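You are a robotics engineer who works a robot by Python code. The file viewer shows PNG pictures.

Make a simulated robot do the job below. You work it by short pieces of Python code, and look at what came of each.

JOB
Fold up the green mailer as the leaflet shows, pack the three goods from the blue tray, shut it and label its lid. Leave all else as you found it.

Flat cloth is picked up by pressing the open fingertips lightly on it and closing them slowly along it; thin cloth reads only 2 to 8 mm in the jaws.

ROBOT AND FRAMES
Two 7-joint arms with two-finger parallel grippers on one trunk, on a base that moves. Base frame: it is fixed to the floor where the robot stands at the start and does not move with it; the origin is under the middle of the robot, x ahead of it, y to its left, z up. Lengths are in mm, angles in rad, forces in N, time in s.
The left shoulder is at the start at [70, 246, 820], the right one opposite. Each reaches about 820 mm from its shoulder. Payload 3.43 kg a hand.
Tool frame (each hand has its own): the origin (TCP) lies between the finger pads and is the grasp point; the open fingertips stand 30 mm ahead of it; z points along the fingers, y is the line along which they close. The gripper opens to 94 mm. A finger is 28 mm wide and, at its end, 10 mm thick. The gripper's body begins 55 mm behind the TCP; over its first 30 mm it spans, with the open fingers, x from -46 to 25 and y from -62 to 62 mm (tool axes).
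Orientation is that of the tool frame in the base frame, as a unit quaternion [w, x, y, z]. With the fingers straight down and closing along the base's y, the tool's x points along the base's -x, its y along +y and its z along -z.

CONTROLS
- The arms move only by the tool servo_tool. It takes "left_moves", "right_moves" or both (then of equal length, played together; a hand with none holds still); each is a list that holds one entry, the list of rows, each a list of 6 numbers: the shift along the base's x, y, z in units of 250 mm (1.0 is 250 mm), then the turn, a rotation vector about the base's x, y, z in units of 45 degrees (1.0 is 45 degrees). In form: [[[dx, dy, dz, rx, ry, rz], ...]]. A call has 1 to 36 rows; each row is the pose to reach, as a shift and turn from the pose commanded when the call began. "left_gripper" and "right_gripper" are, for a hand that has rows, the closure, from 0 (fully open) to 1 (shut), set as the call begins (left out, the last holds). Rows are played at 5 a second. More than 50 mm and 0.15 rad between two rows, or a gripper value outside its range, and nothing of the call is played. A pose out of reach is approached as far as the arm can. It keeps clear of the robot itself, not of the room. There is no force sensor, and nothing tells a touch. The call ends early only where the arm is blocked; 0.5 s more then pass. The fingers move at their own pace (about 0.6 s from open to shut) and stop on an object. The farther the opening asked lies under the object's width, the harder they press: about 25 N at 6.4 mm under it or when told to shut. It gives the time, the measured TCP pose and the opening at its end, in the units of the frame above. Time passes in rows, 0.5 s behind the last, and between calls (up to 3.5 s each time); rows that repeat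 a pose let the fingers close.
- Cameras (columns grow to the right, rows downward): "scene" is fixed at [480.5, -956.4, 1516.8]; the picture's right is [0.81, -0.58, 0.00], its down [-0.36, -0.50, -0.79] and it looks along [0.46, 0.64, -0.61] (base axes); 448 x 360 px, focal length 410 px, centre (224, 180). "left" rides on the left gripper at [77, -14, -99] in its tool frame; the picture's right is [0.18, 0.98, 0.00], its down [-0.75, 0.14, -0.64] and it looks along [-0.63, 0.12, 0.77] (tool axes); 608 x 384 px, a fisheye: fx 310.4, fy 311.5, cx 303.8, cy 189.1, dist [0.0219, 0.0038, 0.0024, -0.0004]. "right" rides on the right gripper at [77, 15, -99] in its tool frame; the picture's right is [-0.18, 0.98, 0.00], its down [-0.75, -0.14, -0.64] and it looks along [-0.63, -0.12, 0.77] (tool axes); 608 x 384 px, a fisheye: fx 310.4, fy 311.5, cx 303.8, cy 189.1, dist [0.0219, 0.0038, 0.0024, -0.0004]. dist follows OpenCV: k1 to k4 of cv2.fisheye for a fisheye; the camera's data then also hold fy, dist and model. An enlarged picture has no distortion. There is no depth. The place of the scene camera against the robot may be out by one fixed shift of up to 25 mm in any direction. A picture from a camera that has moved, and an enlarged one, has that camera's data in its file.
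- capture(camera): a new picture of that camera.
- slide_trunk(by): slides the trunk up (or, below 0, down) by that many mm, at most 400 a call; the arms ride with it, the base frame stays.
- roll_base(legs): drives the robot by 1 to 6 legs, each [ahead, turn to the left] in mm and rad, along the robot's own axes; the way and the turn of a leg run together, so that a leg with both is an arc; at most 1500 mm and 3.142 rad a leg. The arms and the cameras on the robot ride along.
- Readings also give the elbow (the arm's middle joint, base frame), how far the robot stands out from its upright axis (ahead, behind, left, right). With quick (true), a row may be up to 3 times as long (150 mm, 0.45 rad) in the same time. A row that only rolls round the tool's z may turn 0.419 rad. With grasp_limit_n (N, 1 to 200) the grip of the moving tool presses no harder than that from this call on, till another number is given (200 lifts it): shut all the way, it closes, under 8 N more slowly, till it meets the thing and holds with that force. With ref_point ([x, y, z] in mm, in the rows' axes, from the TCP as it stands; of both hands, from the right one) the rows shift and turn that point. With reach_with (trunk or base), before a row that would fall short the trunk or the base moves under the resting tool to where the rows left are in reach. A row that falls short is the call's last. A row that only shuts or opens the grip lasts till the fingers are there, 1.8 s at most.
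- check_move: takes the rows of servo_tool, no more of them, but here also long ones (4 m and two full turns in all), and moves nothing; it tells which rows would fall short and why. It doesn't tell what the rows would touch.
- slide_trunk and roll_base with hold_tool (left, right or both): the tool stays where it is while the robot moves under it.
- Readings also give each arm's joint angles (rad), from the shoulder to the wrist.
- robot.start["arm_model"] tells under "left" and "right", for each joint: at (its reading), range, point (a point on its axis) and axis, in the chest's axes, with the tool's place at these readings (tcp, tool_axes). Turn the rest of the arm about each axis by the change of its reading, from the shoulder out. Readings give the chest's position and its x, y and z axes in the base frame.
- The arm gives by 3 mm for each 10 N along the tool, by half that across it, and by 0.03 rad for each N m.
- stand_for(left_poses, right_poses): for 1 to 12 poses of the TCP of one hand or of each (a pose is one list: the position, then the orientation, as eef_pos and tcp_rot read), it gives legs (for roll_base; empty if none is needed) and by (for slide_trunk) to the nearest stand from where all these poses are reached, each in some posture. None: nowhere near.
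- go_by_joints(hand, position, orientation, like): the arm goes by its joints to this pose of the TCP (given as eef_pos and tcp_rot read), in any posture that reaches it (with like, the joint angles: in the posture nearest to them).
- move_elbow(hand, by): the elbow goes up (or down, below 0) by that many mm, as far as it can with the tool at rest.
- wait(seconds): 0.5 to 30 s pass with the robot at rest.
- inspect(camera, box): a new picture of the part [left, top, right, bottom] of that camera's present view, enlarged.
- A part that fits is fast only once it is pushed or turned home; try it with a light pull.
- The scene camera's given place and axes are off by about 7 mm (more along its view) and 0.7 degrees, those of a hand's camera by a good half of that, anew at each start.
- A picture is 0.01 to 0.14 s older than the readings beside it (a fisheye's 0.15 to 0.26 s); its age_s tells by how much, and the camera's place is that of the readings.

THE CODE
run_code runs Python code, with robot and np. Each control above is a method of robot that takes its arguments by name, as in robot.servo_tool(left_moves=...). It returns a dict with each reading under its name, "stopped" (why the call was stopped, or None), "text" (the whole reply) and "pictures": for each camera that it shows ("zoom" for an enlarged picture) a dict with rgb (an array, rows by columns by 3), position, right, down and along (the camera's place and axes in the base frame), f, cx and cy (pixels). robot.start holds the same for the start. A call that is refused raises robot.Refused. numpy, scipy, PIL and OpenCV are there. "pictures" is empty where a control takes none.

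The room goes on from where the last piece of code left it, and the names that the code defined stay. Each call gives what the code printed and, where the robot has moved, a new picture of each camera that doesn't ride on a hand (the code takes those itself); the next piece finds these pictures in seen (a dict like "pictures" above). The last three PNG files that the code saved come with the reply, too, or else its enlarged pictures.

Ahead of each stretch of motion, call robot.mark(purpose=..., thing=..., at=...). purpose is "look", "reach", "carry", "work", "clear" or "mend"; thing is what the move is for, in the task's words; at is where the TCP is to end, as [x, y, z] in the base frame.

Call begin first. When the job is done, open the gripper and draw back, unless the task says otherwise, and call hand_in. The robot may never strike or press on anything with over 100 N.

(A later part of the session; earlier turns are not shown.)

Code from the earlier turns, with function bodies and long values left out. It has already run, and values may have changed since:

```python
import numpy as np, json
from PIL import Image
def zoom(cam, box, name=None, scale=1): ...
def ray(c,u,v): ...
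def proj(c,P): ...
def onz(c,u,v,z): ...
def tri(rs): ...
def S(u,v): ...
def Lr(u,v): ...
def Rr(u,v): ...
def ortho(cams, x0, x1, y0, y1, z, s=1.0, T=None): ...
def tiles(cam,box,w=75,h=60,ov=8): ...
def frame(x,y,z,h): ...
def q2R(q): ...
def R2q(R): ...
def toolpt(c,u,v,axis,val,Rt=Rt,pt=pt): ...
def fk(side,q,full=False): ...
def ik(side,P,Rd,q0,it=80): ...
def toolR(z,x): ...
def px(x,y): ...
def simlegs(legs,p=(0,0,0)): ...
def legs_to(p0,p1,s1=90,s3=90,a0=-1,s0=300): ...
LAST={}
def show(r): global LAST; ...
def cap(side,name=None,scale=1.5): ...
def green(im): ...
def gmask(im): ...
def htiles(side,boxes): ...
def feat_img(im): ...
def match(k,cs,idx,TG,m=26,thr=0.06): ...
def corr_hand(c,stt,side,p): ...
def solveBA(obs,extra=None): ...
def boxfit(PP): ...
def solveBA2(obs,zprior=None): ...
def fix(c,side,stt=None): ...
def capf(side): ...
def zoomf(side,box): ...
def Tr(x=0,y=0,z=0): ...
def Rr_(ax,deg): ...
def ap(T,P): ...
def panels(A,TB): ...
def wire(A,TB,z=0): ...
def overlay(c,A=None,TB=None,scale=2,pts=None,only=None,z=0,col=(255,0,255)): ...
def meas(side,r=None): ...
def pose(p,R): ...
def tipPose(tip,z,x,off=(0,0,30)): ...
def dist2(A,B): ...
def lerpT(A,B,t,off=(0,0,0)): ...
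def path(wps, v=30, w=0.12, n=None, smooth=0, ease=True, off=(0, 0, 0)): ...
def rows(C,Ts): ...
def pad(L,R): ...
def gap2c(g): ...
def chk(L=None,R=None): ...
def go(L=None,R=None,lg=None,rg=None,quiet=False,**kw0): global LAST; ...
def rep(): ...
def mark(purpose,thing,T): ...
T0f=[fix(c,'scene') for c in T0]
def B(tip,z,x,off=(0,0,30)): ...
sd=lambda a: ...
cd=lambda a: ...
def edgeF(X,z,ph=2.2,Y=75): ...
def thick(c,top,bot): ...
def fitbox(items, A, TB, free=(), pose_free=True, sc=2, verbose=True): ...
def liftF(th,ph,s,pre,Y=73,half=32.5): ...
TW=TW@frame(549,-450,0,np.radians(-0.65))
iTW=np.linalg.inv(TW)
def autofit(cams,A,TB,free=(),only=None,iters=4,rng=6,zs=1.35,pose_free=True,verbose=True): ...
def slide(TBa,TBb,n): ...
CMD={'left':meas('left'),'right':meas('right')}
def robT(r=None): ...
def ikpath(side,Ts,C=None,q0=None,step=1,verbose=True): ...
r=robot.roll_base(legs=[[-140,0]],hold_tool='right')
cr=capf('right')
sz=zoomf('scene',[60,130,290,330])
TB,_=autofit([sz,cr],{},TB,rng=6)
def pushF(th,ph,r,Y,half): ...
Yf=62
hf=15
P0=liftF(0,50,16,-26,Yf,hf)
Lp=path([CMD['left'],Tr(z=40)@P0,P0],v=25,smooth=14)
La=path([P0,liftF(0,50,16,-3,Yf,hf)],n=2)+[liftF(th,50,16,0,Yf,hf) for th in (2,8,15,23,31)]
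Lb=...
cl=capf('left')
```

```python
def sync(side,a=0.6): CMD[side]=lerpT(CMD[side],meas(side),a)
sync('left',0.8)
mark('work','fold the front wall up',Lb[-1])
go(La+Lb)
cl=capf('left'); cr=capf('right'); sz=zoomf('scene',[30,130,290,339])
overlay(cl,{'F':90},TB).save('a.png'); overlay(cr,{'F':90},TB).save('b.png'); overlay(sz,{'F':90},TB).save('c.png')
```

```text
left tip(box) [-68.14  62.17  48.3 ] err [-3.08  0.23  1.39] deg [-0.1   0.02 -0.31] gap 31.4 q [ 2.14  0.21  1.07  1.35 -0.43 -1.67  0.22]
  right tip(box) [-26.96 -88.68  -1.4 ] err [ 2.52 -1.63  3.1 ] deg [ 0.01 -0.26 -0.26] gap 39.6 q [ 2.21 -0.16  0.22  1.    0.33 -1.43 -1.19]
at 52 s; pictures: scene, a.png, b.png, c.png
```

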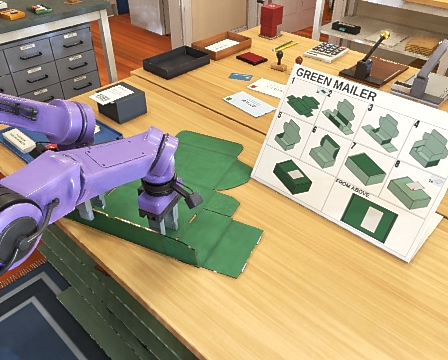

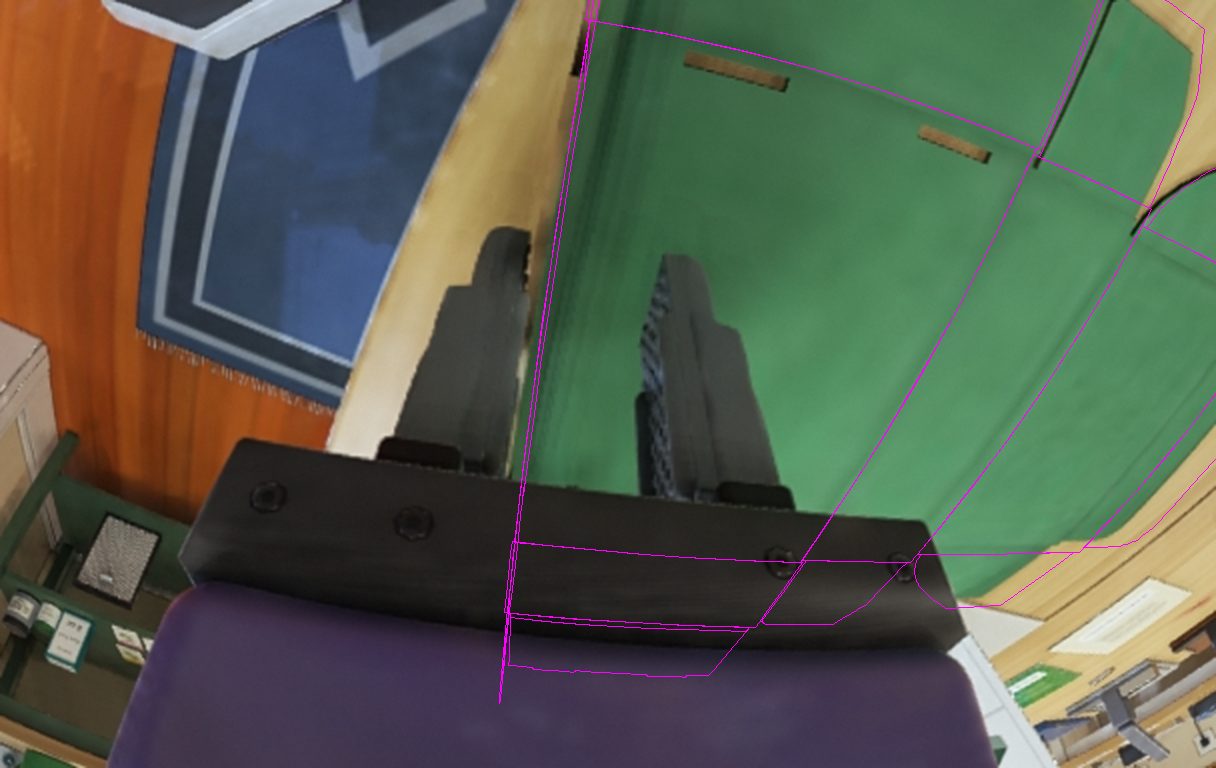

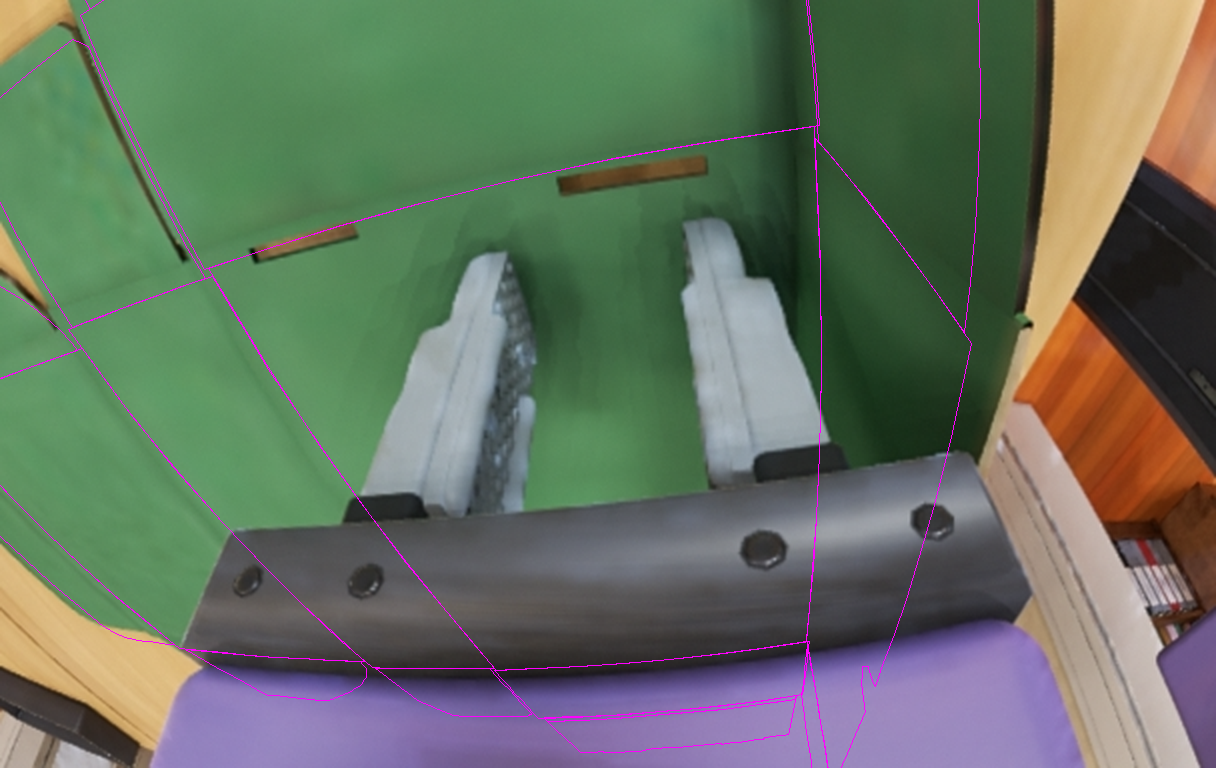

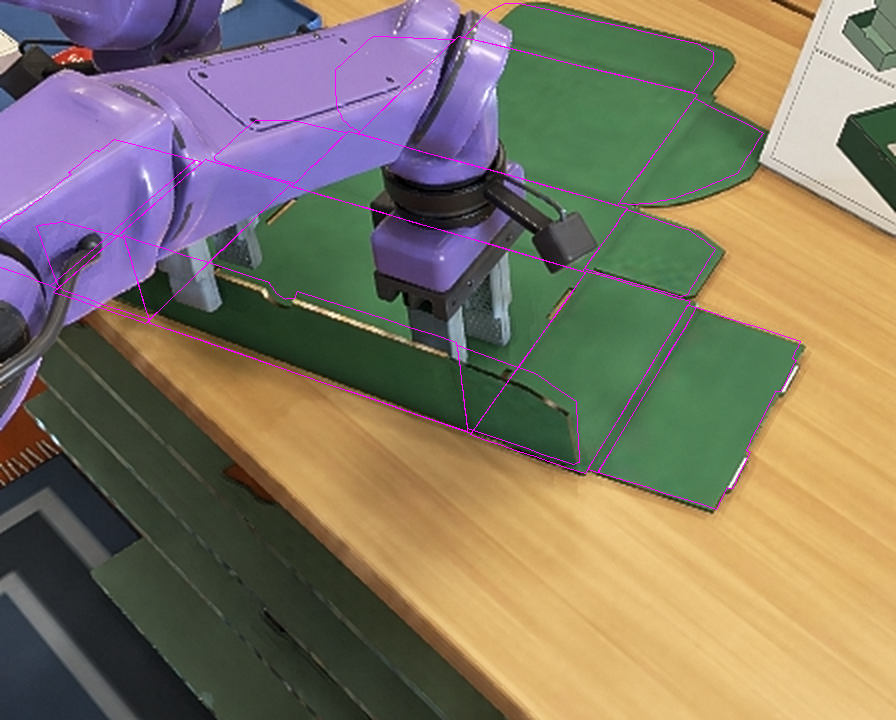

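```python
A={'F':82}
TB,A=autofit([sz,cr,cl],A,TB,free=['F'],rng=8,iters=5); iTB=np.linalg.inv(TB); rep()
overlay(cl,A,TB).save('a.png'); overlay(cr,A,TB).save('b.png')
print(ap(iTW,wire(A,TB)['DR']))
```

```text
n 180 med res 0.71 box in W [138.23  37.99] 17.9 {'F': 83.1}
  left tip(box) [-75.83  61.78  48.3 ] err [-3.08  0.11  1.39] deg [-0.1   0.02 -0.31] gap 31.4 q [ 2.14  0.21  1.07  1.35 -0.43 -1.67  0.22]
  right tip(box) [-29.08 -87.44  -1.4 ] err [ 2.58 -1.54  3.1 ] deg [ 0.02 -0.26 -0.26] gap 39.6 q [ 2.21 -0.16  0.22  1.    0.33 -1.43 -1.19]
[[320.81 -18.41   1.35]
 [325.79 -27.32   1.35]
 [336.13 -36.58   1.35]
 [351.55 -45.26   1.35]
 [375.19 -53.39   1.35]
 [403.96 -61.12   1.35]
 [457.25 -43.91   1.35]
 [458.31  26.     1.35]]
at 52 s; pictures: a.png, b.png
```

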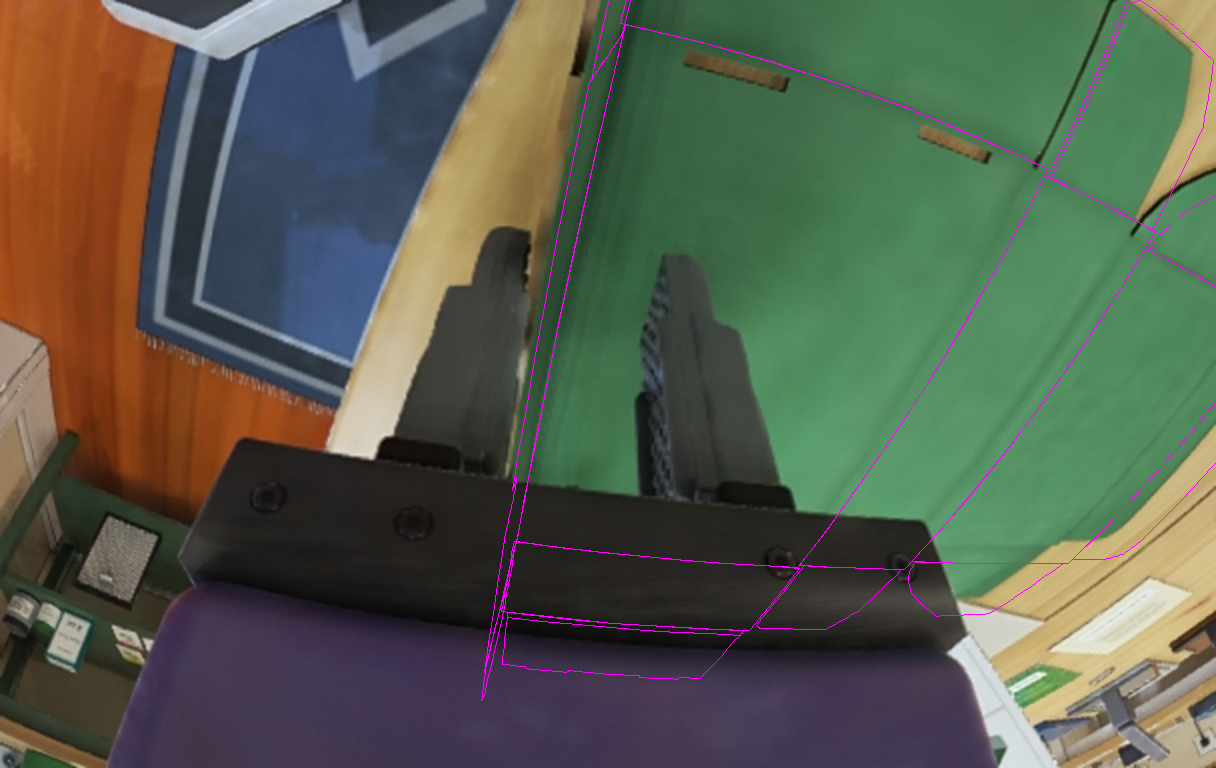

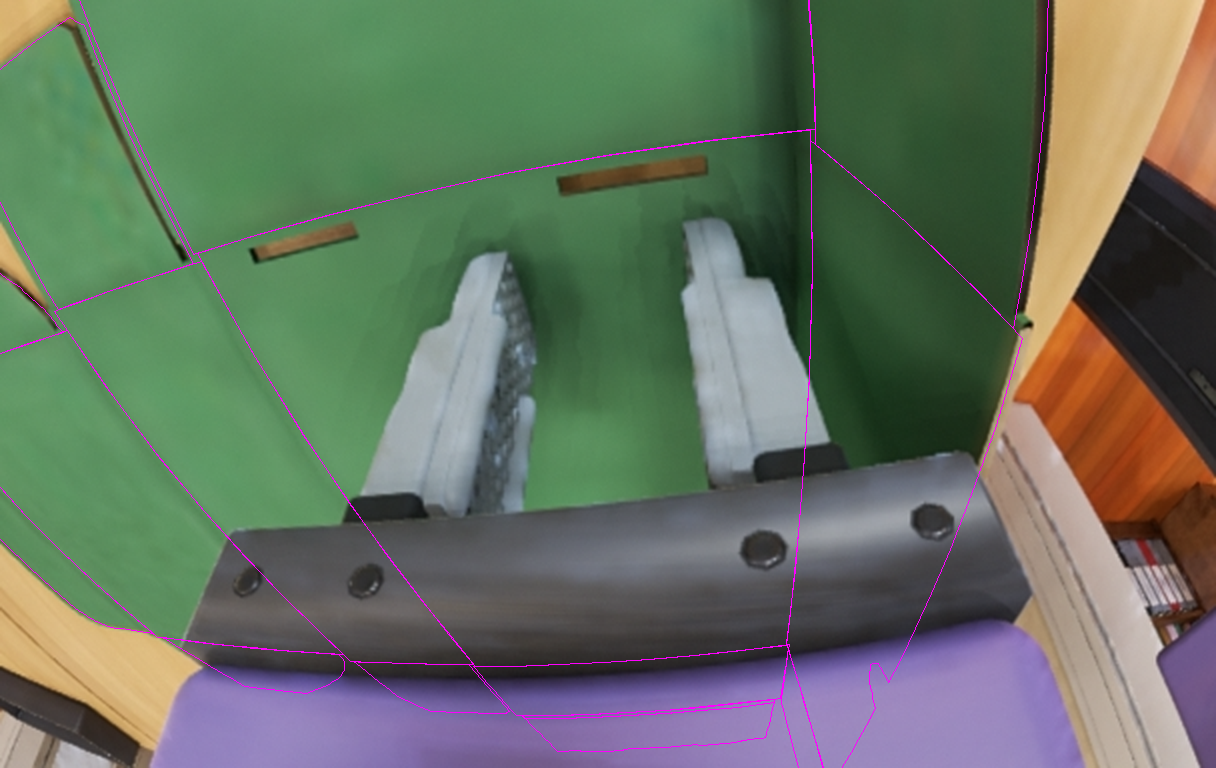

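```python
h=1.35
def wpose(T):
    Q=iTW@T; return Q[:3,3].round(1),round(float(np.degrees(np.arctan2(Q[1,0],Q[0,0]))),2)
Tl,_=fitbox([(cl,(688,53),'base',(-57.2,117.6,h)),(cl,(790,78),'base',(-24.8,117.6,h)),(cl,(923,125),'base',(24.8,117.6,h)),(cl,(993,153),'base',(57.2,117.6,h))],A,TB); print(wpose(Tl))
Trr,_=fitbox([(cr,(706,156),'base',(-57.2,-117.6,h)),(cr,(556,179),'base',(-24.8,-117.6,h)),(cr,(353,223),'base',(24.8,-117.6,h)),(cr,(249,249),'base',(57.2,-117.6,h))],A,TB); print(wpose(Trr))
Ts,As=autofit([sz],A,TB,free=['F'],rng=5)
print(LAST['text'])
for s in ('left','right'):
    p,R=fk(s,LAST[s+'_joint angles']); print(s,ap(robT(),p)-LAST[s+'_eef_pos'])
z=zoomf('scene',[70,180,150,244]); overlay(z,As,Ts,pts=ap(meas('left'),[(14,-15.7,30),(-14,-15.7,30),(14,15.7,30),(-14,15.7,30),(-14,-25,27)])).save('a.png')
z=zoomf('scene',[130,190,210,254]); overlay(z,As,Ts,pts=ap(meas('right'),[(14,-20,30),(-14,-20,30),(14,20,30),(-14,20,30)])).save('b.png')
```

```text
shift [-3.39 -0.06] turn deg 0.3133588109904618 {} res [1.66 0.76 0.68 2.01]
(array([135. ,  36.9,   2.7]), 18.22)
shift [ 2.93 -0.3 ] turn deg -0.15078492227731824 {} res [0.55 0.07 0.53 0.29]
(array([141.1,  38.6,   2.7]), 17.75)
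n 112 med res 0.43 box in W [137.62  37.59] 18.06 {'F': 84.5}
time_s: 51.7
left_eef_pos: [660.5, -248.4, 942.0]
left_tcp_rot: [0.005, 0.494, 0.869, 0.007]
left_finger_gap: 31.4
left_joint angles: [2.143, 0.206, 1.075, 1.353, -0.433, -1.669, 0.22]
left_elbow: [419.1, -39.0, 1162.5]
right_eef_pos: [774.0, -356.2, 892.3]
right_tcp_rot: [-0.002, 0.863, -0.505, 0.001]
right_finger_gap: 39.6
right_joint angles: [2.21, -0.161, 0.223, 1.005, 0.325, -1.431, -1.185]
right_elbow: [504.1, -501.5, 1166.3]
left joints allow a turn about the tool's z of: [4.014, -3.316]
trunk travel left (down, up): [-598.0, 242.0]
robot x, y, heading: [160.8, -372.1, 0.194]
stands out: [666.0, 276.0, 357.0, 309.0]
chest position: [139.4, -377.2, 1020.7]
chest axes: [[0.9808, 0.1945, 0.0172], [-0.1945, 0.9809, -0.0002], [-0.0169, -0.0031, 0.9999]]
left [ 11.31   3.24 -12.58]
right [  9.95   2.84 -11.11]
at 52 s; pictures: a.png, b.png
```

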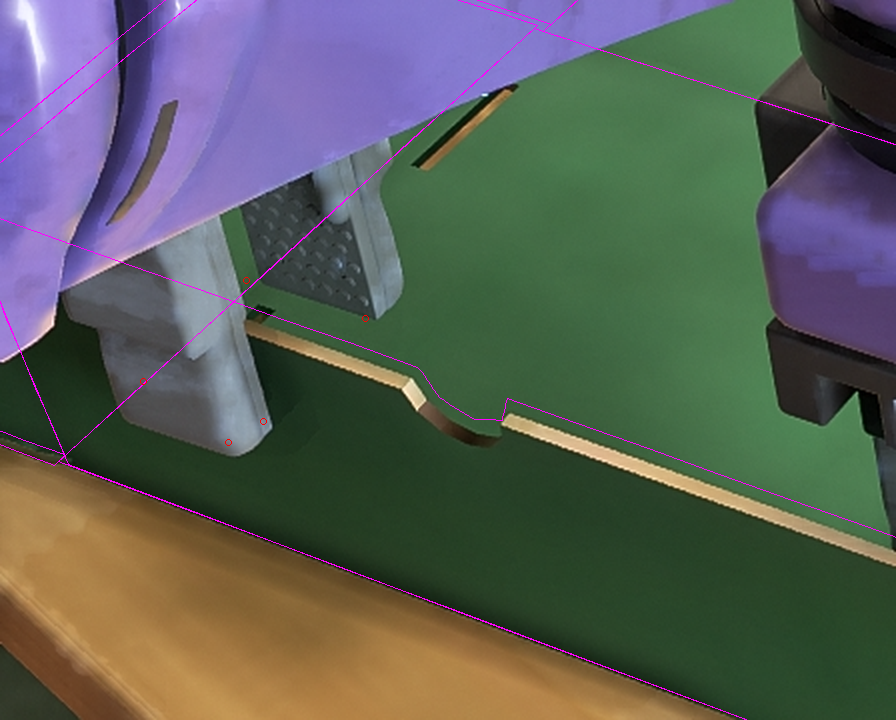

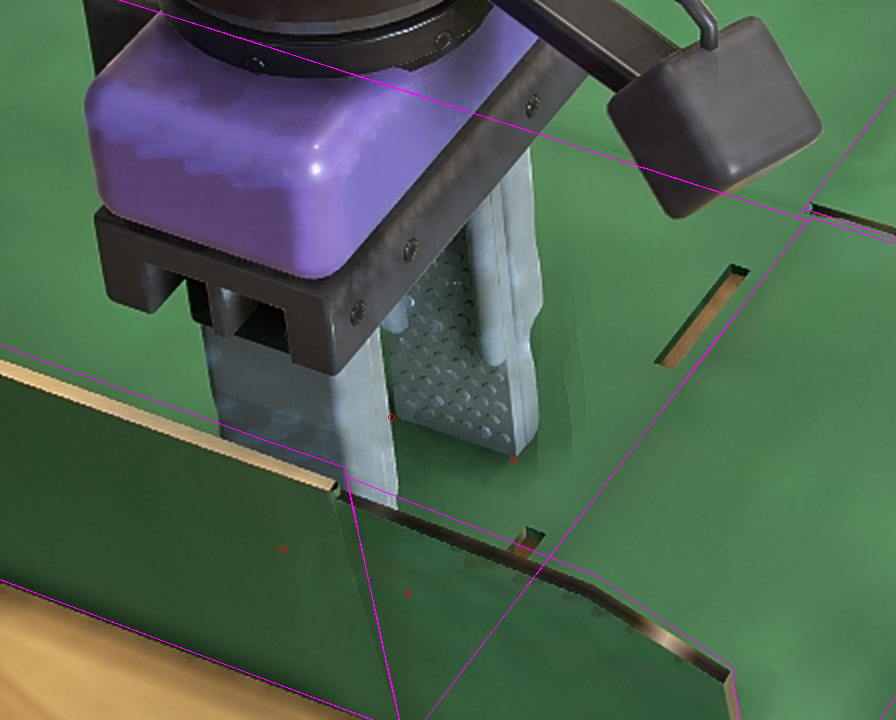

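```python
z=zoomf('scene',[215,135,290,195]); overlay(z,As,Ts).save('a.png')
im=ortho([z],330,530,-150,50,0,3.0,TW); im0=ortho(T0f,330,530,-150,50,0,3.0,TW)
Image.fromarray(np.hstack([im,im0])).save('b.png')
```

```text
at 52 s; pictures: a.png, b.png
```

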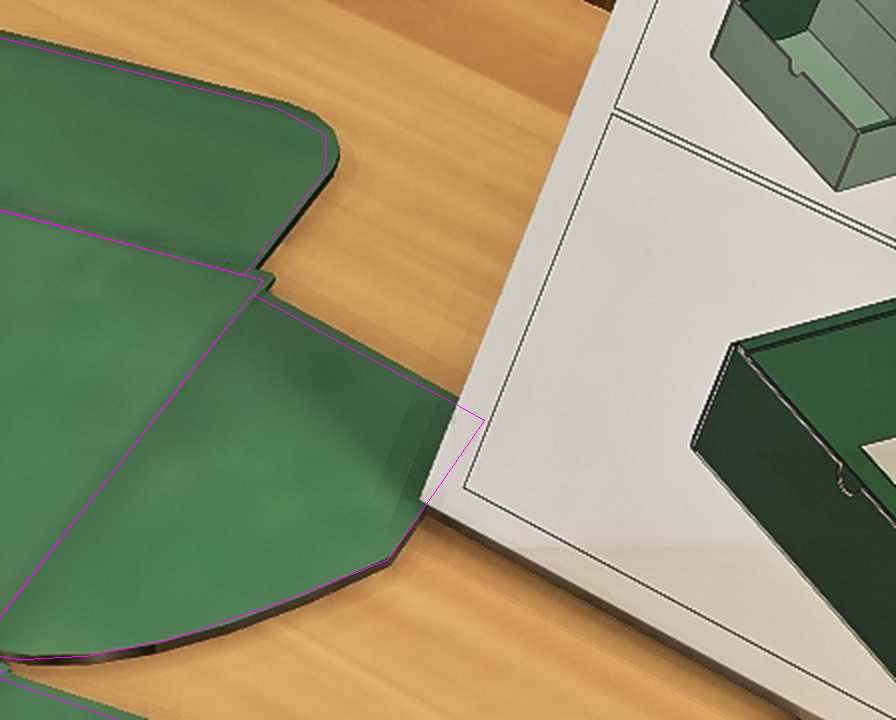

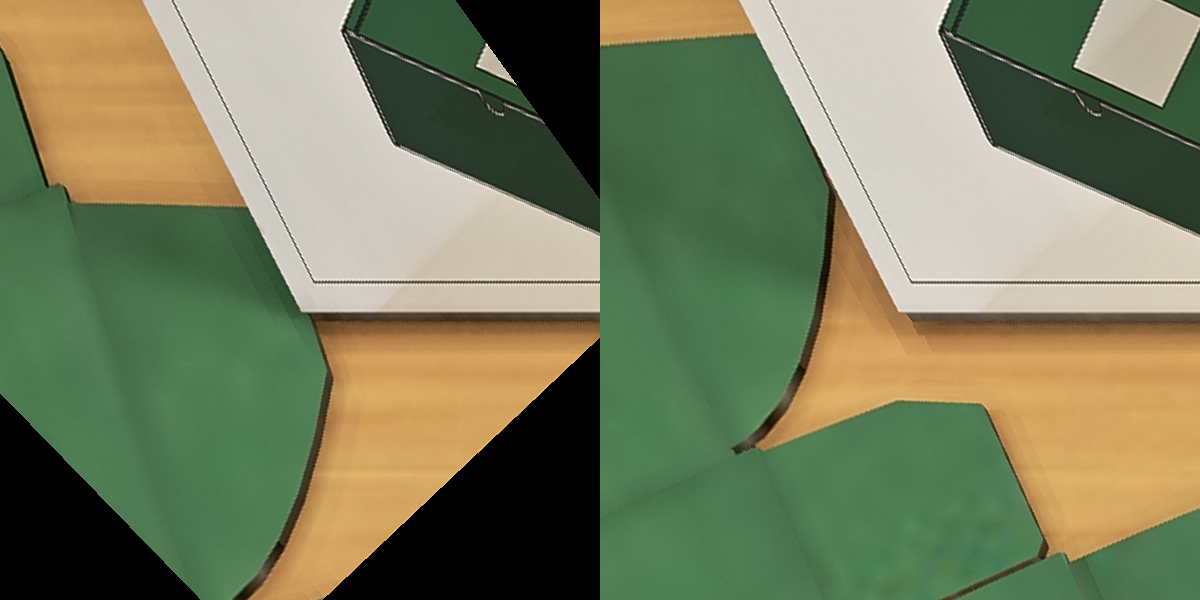

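```python
TB=Ts; A=dict(As); iTB=np.linalg.inv(TB)
L1_=Tr(z=0)@B((-88,64,62),(sd(5),0,-cd(5)),(0,1,0))
L2_=B((-92,85,100),(sd(8),-0.05,-cd(8)),(0,1,0))
L3_=B((-40,235,140),(0.25,-0.45,-0.85),(0.2,1,0))
Lp=path([CMD['left'],L1_,L2_,L3_],v=25,smooth=15)
chk(Lp)
mark('clear','front wall of the green mailer',L3_)
go([CMD['left']]+Lp,lg=80)
cl=capf('left'); cr=capf('right'); sz=zoomf('scene',[30,130,290,339])
for a0 in (50,60,70): T_,A_=autofit([sz],{'F':a0},TB,free=['F'],rng=8,iters=5)
overlay(cl,A_,T_).save('a.png'); overlay(cr,A_,T_).save('b.png'); overlay(sz,A_,T_).save('c.png')
```

```text
check: every row is in reach
  left tip(box) [-40.1  234.34 139.63] err [-0.07 -0.65 -0.36] deg [ 0.02  0.03 -0.11] gap 79.9 q [ 2.32  1.12  1.2   1.95 -0.78 -1.44 -0.31]
  right tip(box) [-28.68 -87.19  -1.4 ] err [ 2.57 -1.55  3.1 ] deg [-0.04 -0.16 -0.26] gap 39.7 q [ 2.21 -0.16  0.22  1.01  0.33 -1.43 -1.19]
n 87 med res 0.59 box in W [138.5   38.42] 17.71 {'F': 48.1}
n 87 med res 0.59 box in W [138.5   38.42] 17.71 {'F': 57.4}
n 88 med res 0.59 box in W [138.45  38.41] 17.72 {'F': 70.0}
at 55 s; pictures: scene, a.png, b.png, c.png
```

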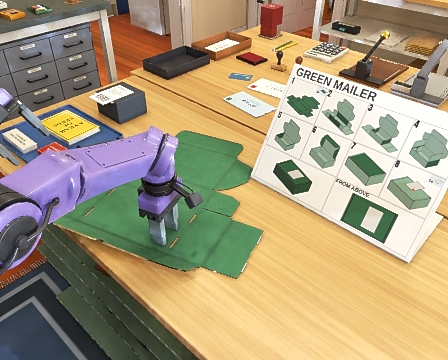

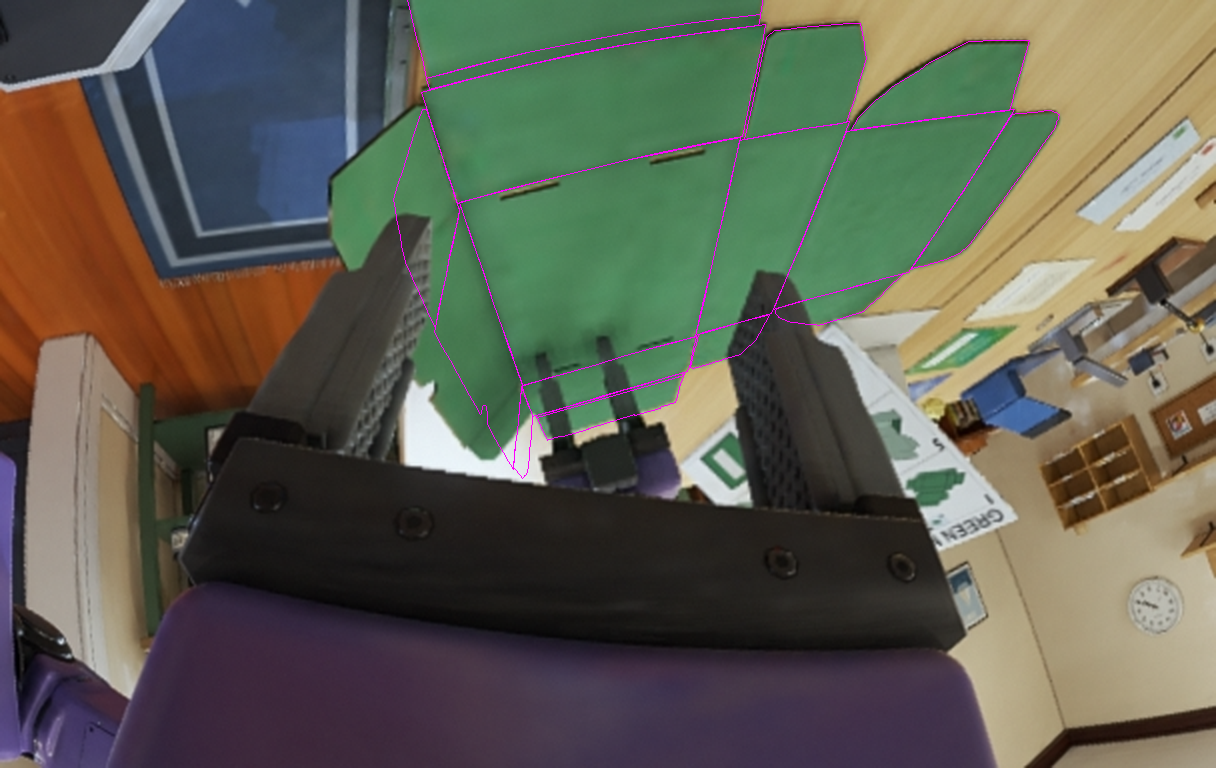

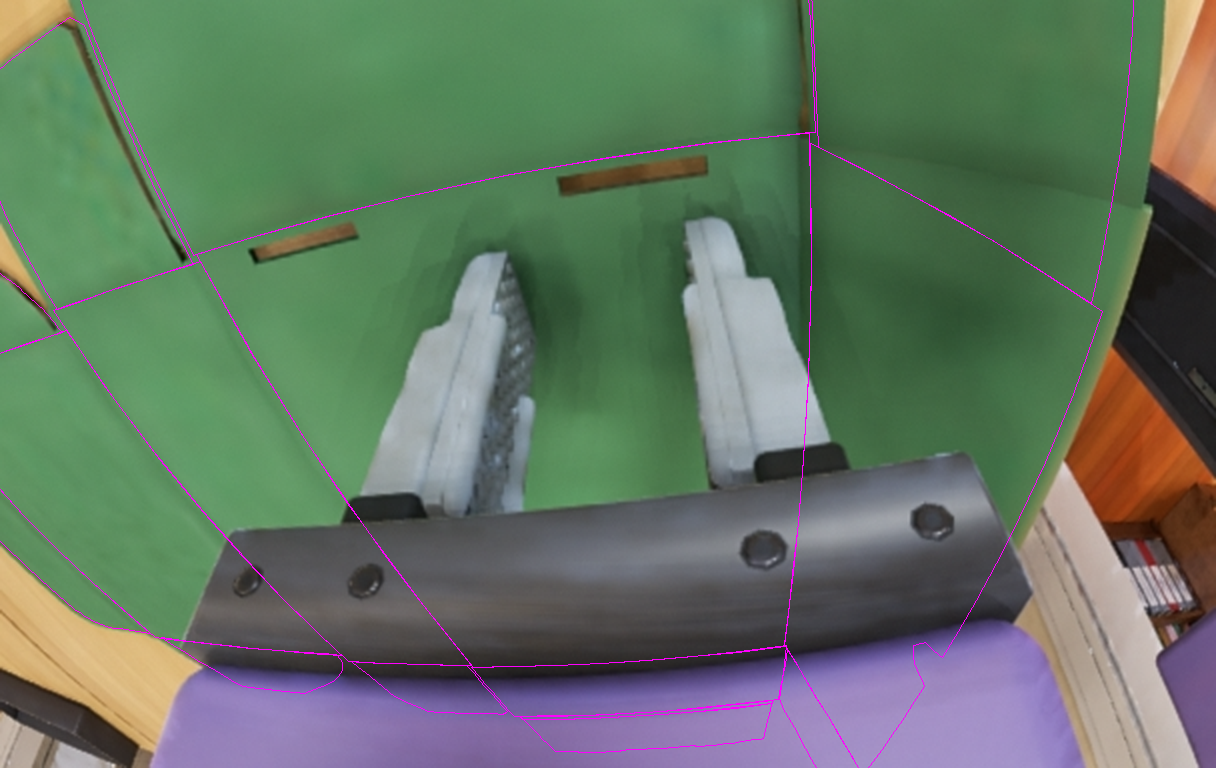

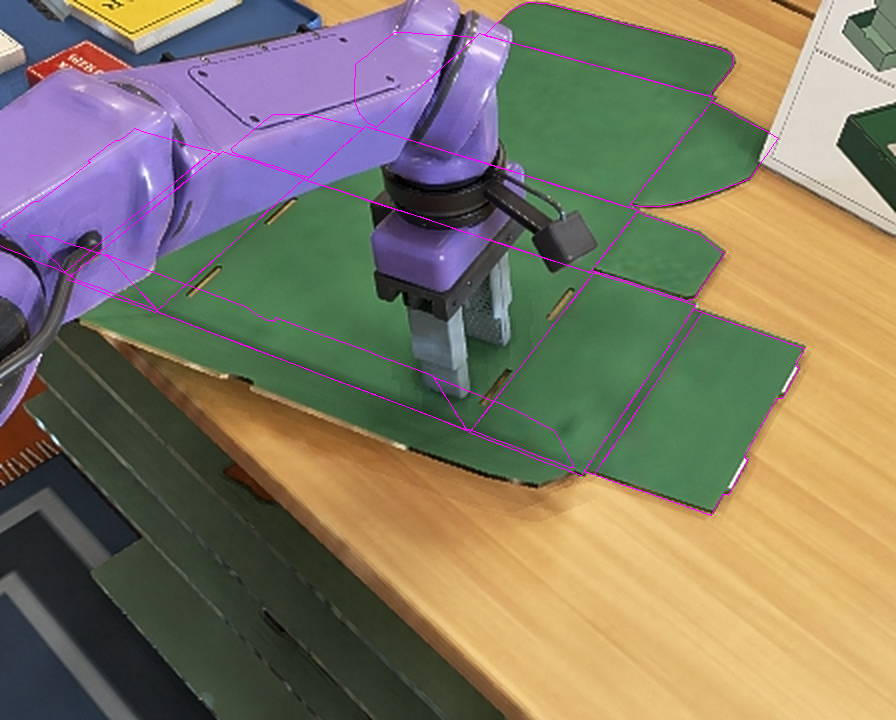

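```python
TB=T_
_,A=fitbox([(cr,(1152,206),'F',(74.7,118.2,1.35)),(sz,(405,443),'F',(74.7,118.2,1.35))],{'F':35},TB,free=['F'],pose_free=False)
TB,A=autofit([sz],A,TB,free=['F'],rng=4); iTB=np.linalg.inv(TB)
overlay(sz,A,TB).save('c.png')
```

```text
shift [ 0. -0.] turn deg 8.452609438727855e-05 {'F': np.float64(37.4)} res [3.33 1.27]
n 48 med res 0.2 box in W [139.76  39.35] 17.5 {'F': 31.2}
at 55 s; pictures: c.png
```

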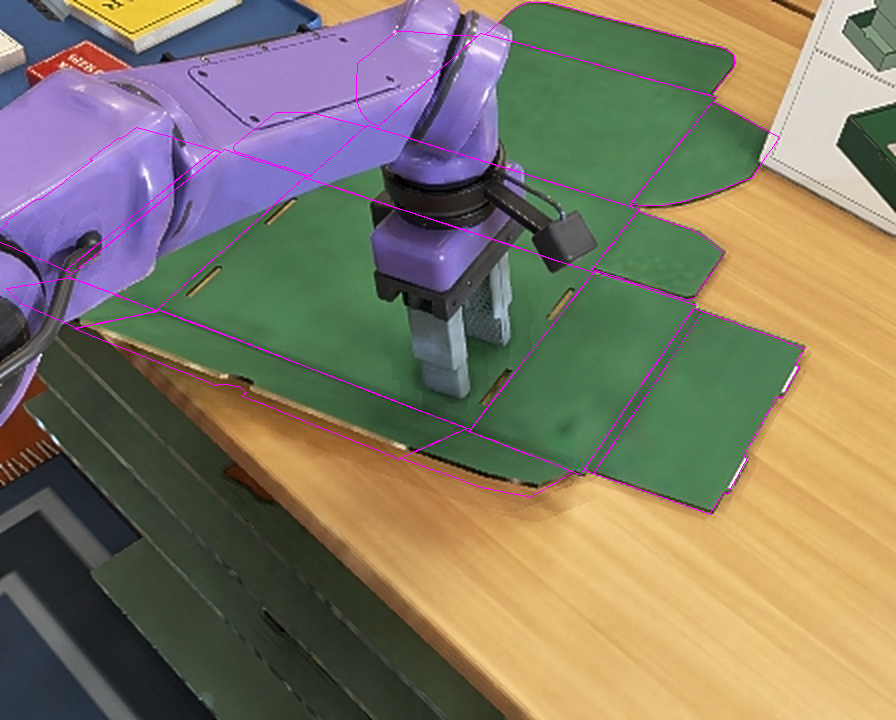

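```python
TB=T_; iTB=np.linalg.inv(TB); A={'F':36.5}
def pinchF(th,r,Y,side='right',T=None):
    T=TB if T is None else T
    return T@tipPose((-78.7-r*cd(th),Y,-1.35+r*sd(th)),(cd(th),0,-sd(th)),(0,-1 if side=='right' else 1,0))
Yp=-45
Ra=B((-40,-80,50),(sd(4),0,-cd(4)),(0,-1,0)); Rb=B((-85,-55,92),(sd(18),0,-cd(18)),(0,-1,0)); Rc=pinchF(62,100,Yp)
CMD['right']=lerpT(CMD['right'],meas('right'),0.0)
Rp=path([CMD['right'],Tr(z=12)@CMD['right'],Ra,Rb,Rc],v=25,smooth=10)
TBn=TW@frame(108,38,2.7,np.radians(18.5))
C=robT()@Tr(135)
ikpath('right',[Rc,pinchF(62,30,Yp),pinchF(100,30,Yp,T=TBn),pinchF(140,30,Yp,T=TBn),pinchF(90,30,Yp,T=TBn),pinchF(55,30,Yp,T=TBn)],C)
chk(None,Rp)
```

```text
right [ 2.97  0.65  0.83  2.46 -0.82 -1.03 -0.18] err 0.1 0.0 mg 0.0 sv 0.37 wrist [ 288. -122.  116.] elbow [ 149. -405.  231.]
right [ 2.52  0.7   0.97  2.43 -1.23 -1.14  0.08] err 0.0 0.0 mg 0.09 sv 0.36 wrist [ 319. -112.   54.] elbow [ 238. -414.  177.]
right [ 2.3   0.47  1.06  1.91 -0.35 -1.66 -0.24] err 0.0 0.0 mg 0.61 sv 0.43 wrist [443. -64.  77.] elbow [ 296. -354.  162.]
right [ 2.09 -0.02  0.73  1.2   0.66 -2.49 -0.16] err 0.0 0.0 mg 0.37 sv 0.21 wrist [582. -17. -10.] elbow [ 347. -220.  117.]
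right [ 2.42  0.53  1.02  2.08 -0.52 -1.46 -0.24] err 0.0 0.0 mg 0.44 sv 0.44 wrist [401. -77.  82.] elbow [ 272. -371.  179.]
right [ 2.42  0.83  1.08  2.51 -1.42 -1.29  0.31] err 46.2 0.11 mg 0.0 sv 0.36 wrist [ 297. -124.   56.] elbow [ 238. -443.  145.]
check: every row is in reach
at 55 s; pictures: scene
```

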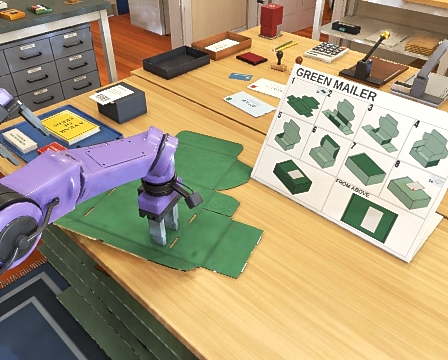

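```python
mark('reach','front wall of the green mailer',pinchF(62,30,Yp))
go(None,Rp[:2],quiet=True); go(None,Rp[2:],rg=86,grasp_limit_n=200)
r=robot.roll_base(legs=[[90,0]],hold_tool='both'); show(r)
CMD={'left':meas('left'),'right':meas('right')}; rep()
print('robot in W',(iTW@robT())[:3,3],LAST['chest axes'][0])
cr=capf('right'); sz=zoomf('scene',[30,130,290,339])
overlay(cr,A,TB).save('a.png'); overlay(sz,A,TB).save('b.png')
```

```text
left tip(box) [-42.9  233.82 140.  ] err [-0.41 -0.46  0.04] deg [ 0.13  0.1  -0.04] gap 79.9 q [ 2.32  1.12  1.2   1.95 -0.77 -1.44 -0.31]
  right tip(box) [-122.4   -47.11   92.93] err [ 3.41 -2.    6.07] deg [-0.12  0.34 -0.22] gap 85.5 q [ 2.9   0.12  0.44  1.96 -0.26 -0.66 -1.03]
t 61.6 stopped: None
  left [594.7, -72.8, 1030.5] [0.266, 0.596, 0.757, 0.031] 79.9 [ 2.49  1.38  1.22  2.31 -0.71 -1.59 -0.09]
  right [660.9, -372.1, 983.7] [-0.205, 0.835, -0.496, 0.122] 85.5 [ 2.96  0.52  0.71  2.31 -0.76 -0.92 -0.38]
  left tip(box) [-42.38 233.39 141.1 ] err [0. 0. 0.] deg [0. 0. 0.] gap 79.9 q [ 2.49  1.38  1.22  2.31 -0.71 -1.59 -0.09]
  right tip(box) [-122.17  -47.43   93.41] err [0. 0. 0.] deg [0. 0. 0.] gap 85.5 q [ 2.96  0.52  0.71  2.31 -0.76 -0.92 -0.38]
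robot in W [-381.98   46.7   162.9 ] [0.9809, 0.1947, 0.001]
at 62 s; pictures: scene, a.png, b.png
```

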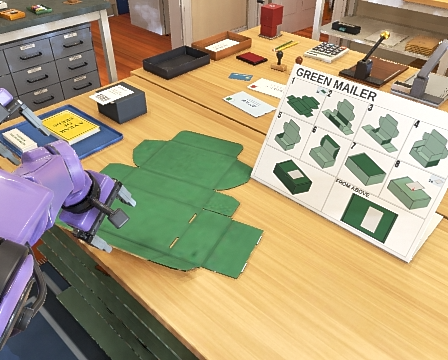

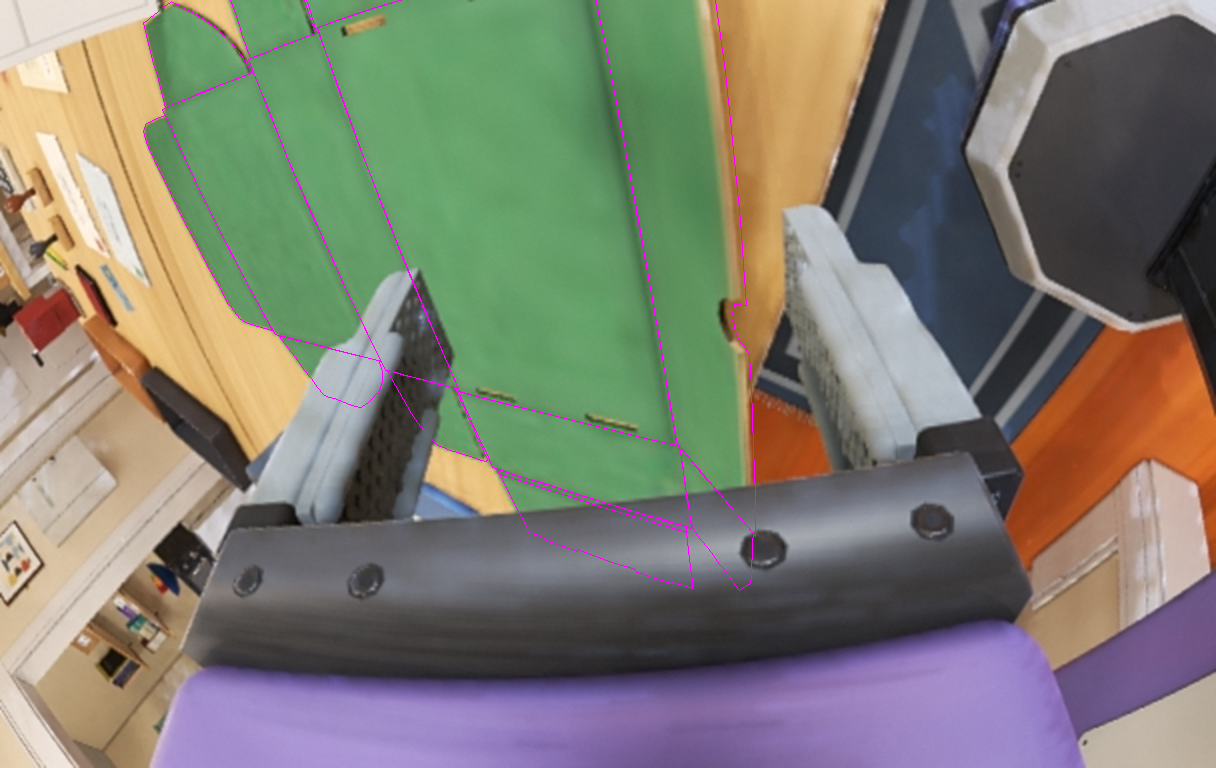

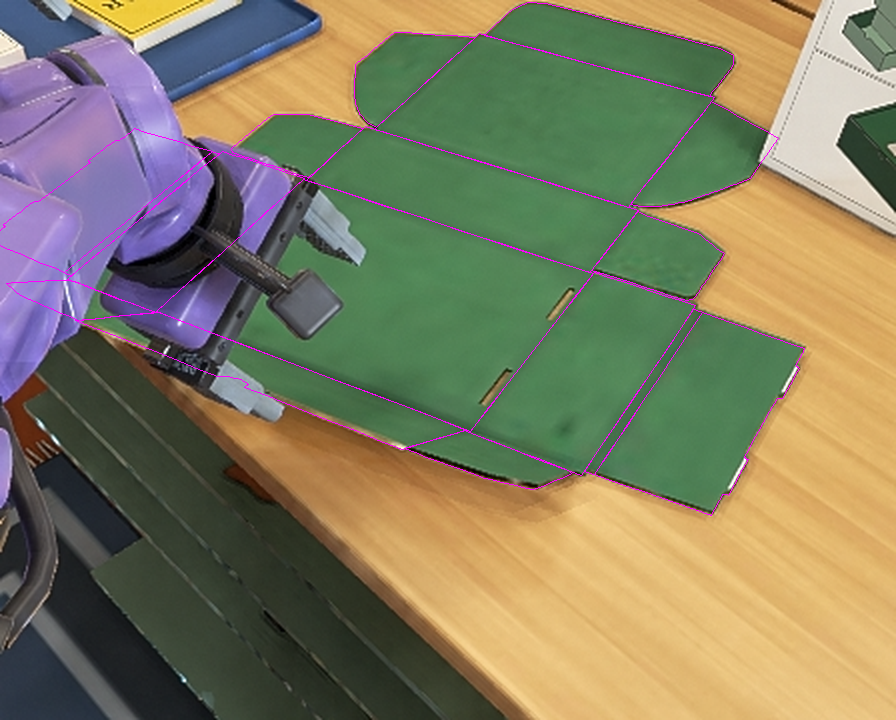

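```python
def liftFR(th,ph,s,off,Y,half):
    E=np.array([-78.7-74.7*cd(th)-1.35*sd(th),Y,-1.35+74.7*sd(th)-1.35*cd(th)])
    u=np.array([-sd(ph),0,cd(ph)]); nn=np.array([cd(ph),0,sd(ph)])
    return B(E-s*u-off*nn,-u,(0,-1,0),(0,half,30))
def pushFR(th,ph,r,Y,half):
    tip=np.array([-78.7-r*cd(th)-1.35*sd(th),Y,-1.35+r*sd(th)-1.35*cd(th)])
    return B(tip,(sd(ph),0,-cd(ph)),(0,-1,0),(0,half,30))
def press(Tstart,Thold,depth=4.5,above=45,v=28,via=(),smooth=12):
    # Thold: pose at first touch
    T1=Tr(z=5)@Thold
    return path([Tstart,*via,Tr(z=above)@Thold,T1],v=v,smooth=smooth)+[Tr(z=1)@Thold,Tr(z=-depth/2+0.5)@Thold,Tr(z=-depth)@Thold]
Yp=-55; hf=22
Lh=B((42,90,0),(0,0,-1),(0,1,0))
Lp=press(CMD['left'],Lh)
R0_=liftFR(37,32,18,9,Yp,hf)
Rp=path([CMD['right'],liftFR(37,30,-15,9,Yp,hf),R0_],n=len(Lp)-3,smooth=8)
Ra=[liftFR(th,32,18,0,Yp,hf) for th in (38,47,56)]
Rb=[pushFR(th,ph,58,Yp,hf) for th,ph in [(66,28),(77,20),(88,12),(99,6),(110,3),(120,2),(129,2),(136,2),(140,2),(140,2)]]
Rr2=[pushFR(th,2,r,Yp,hf) for th,r in [(132,58),(118,57),(102,55),(88,52),(76,50)]]
chk(Lp+[Lp[-1]]*18,Rp+[Rp[-1]]*3+Ra+Rb+Rr2)
mark('reach','green mailer: hold the base, finger under the front wall',R0_)
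go(Lp,Rp,lg=40,rg=44)
cr=capf('right'); cl=capf('left')
overlay(cr,A,TB).save('a.png'); overlay(cl,A,TB).save('b.png')
```

```text
check: every row is in reach
  left tip(box) [40.57 89.99 -0.2 ] err [-1.41  0.07  4.3 ] deg [-0.16  0.04 -0.01] gap 39.8 q [ 2.1   0.4   1.04  1.52 -0.59 -1.57  0.13]
  right tip(box) [-119.48  -54.88   33.53] err [-0.83  0.04 -0.59] deg [0.09 0.11 0.13] gap 44.3 q [ 2.67  0.69  0.79  2.43 -1.31 -0.97 -0.01]
at 65 s; pictures: scene, a.png, b.png
```

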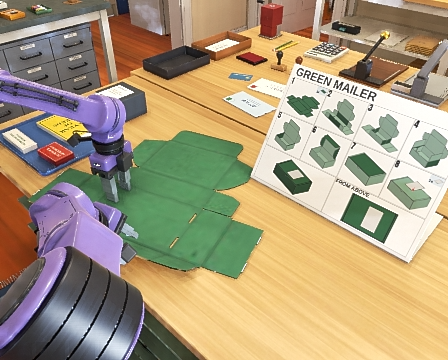

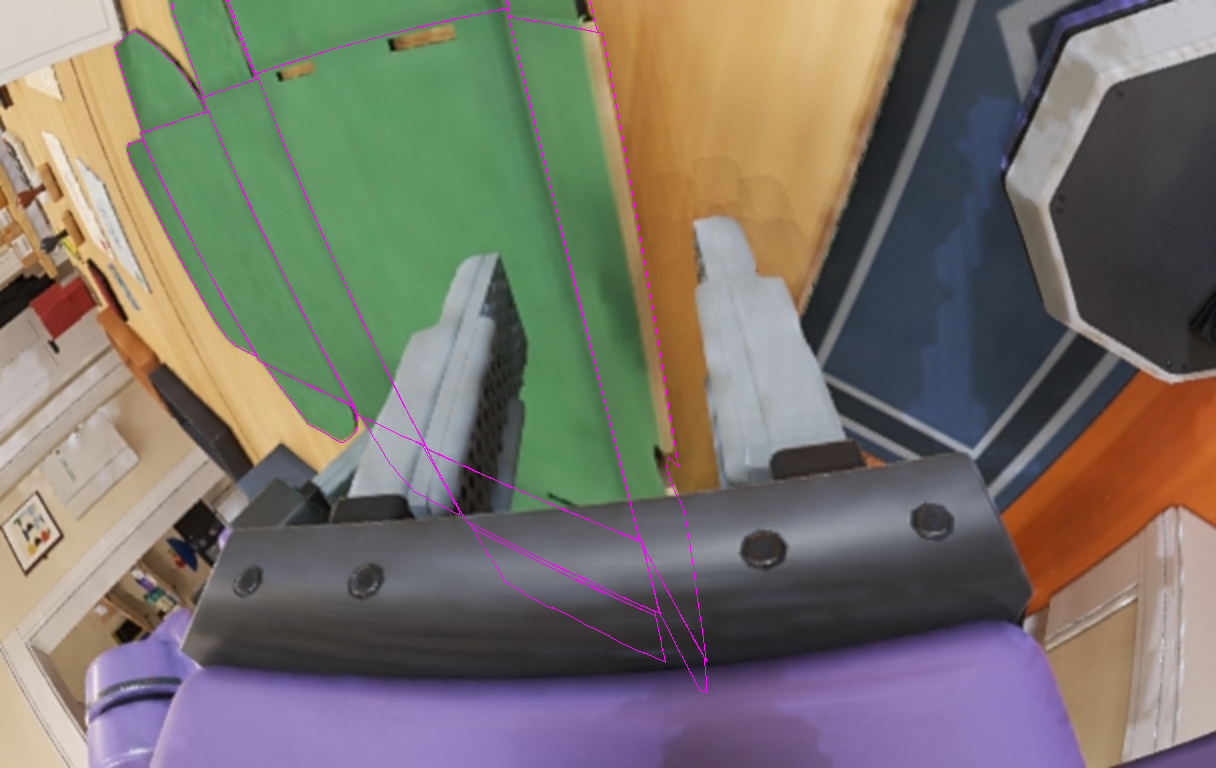

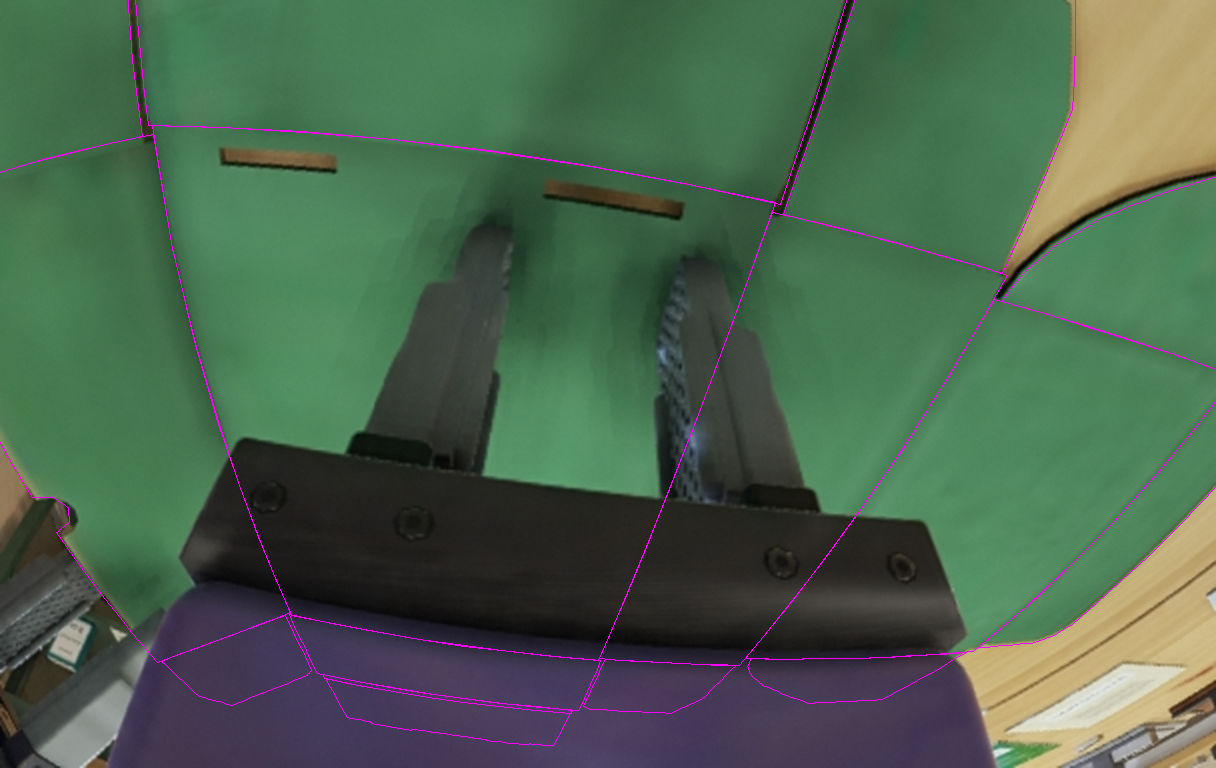

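```python
mark('work','over-bend the front wall',Rb[-1])
go(None,Ra+Rb)
cl=capf('left'); overlay(cl,{'F':140},TB).save('a.png')
cl140=cl
go(None,Rr2)
cl=capf('left'); overlay(cl,{'F':90},TB).save('b.png')
cr=capf('right'); overlay(cr,{'F':90},TB).save('c.png')
```

```text
left tip(box) [41.59 88.71 -1.  ] err [-0.52 -1.21  3.5 ] deg [-0.14 -0.22  0.15] gap 39.3 q [ 2.1   0.4   1.04  1.52 -0.59 -1.57  0.13]
  right tip(box) [-15.34 -54.08  40.51] err [-1.97  0.78  2.78] deg [0.26 0.43 0.05] gap 44.9 q [ 2.28  0.3   0.93  1.53 -0.42 -1.51 -0.54]
  left tip(box) [41.58 88.55 -1.  ] err [-0.48 -1.35  3.5 ] deg [-0.2  -0.12  0.21] gap 39.3 q [ 2.1   0.4   1.04  1.52 -0.59 -1.57  0.13]
  right tip(box) [-70.   -54.36  48.12] err [0.08 0.7  0.51] deg [-0.11 -0.06 -0.11] gap 44.4 q [ 2.4   0.43  0.92  1.79 -0.46 -1.46 -0.46]
at 69 s; pictures: scene, a.png, b.png, c.png
```

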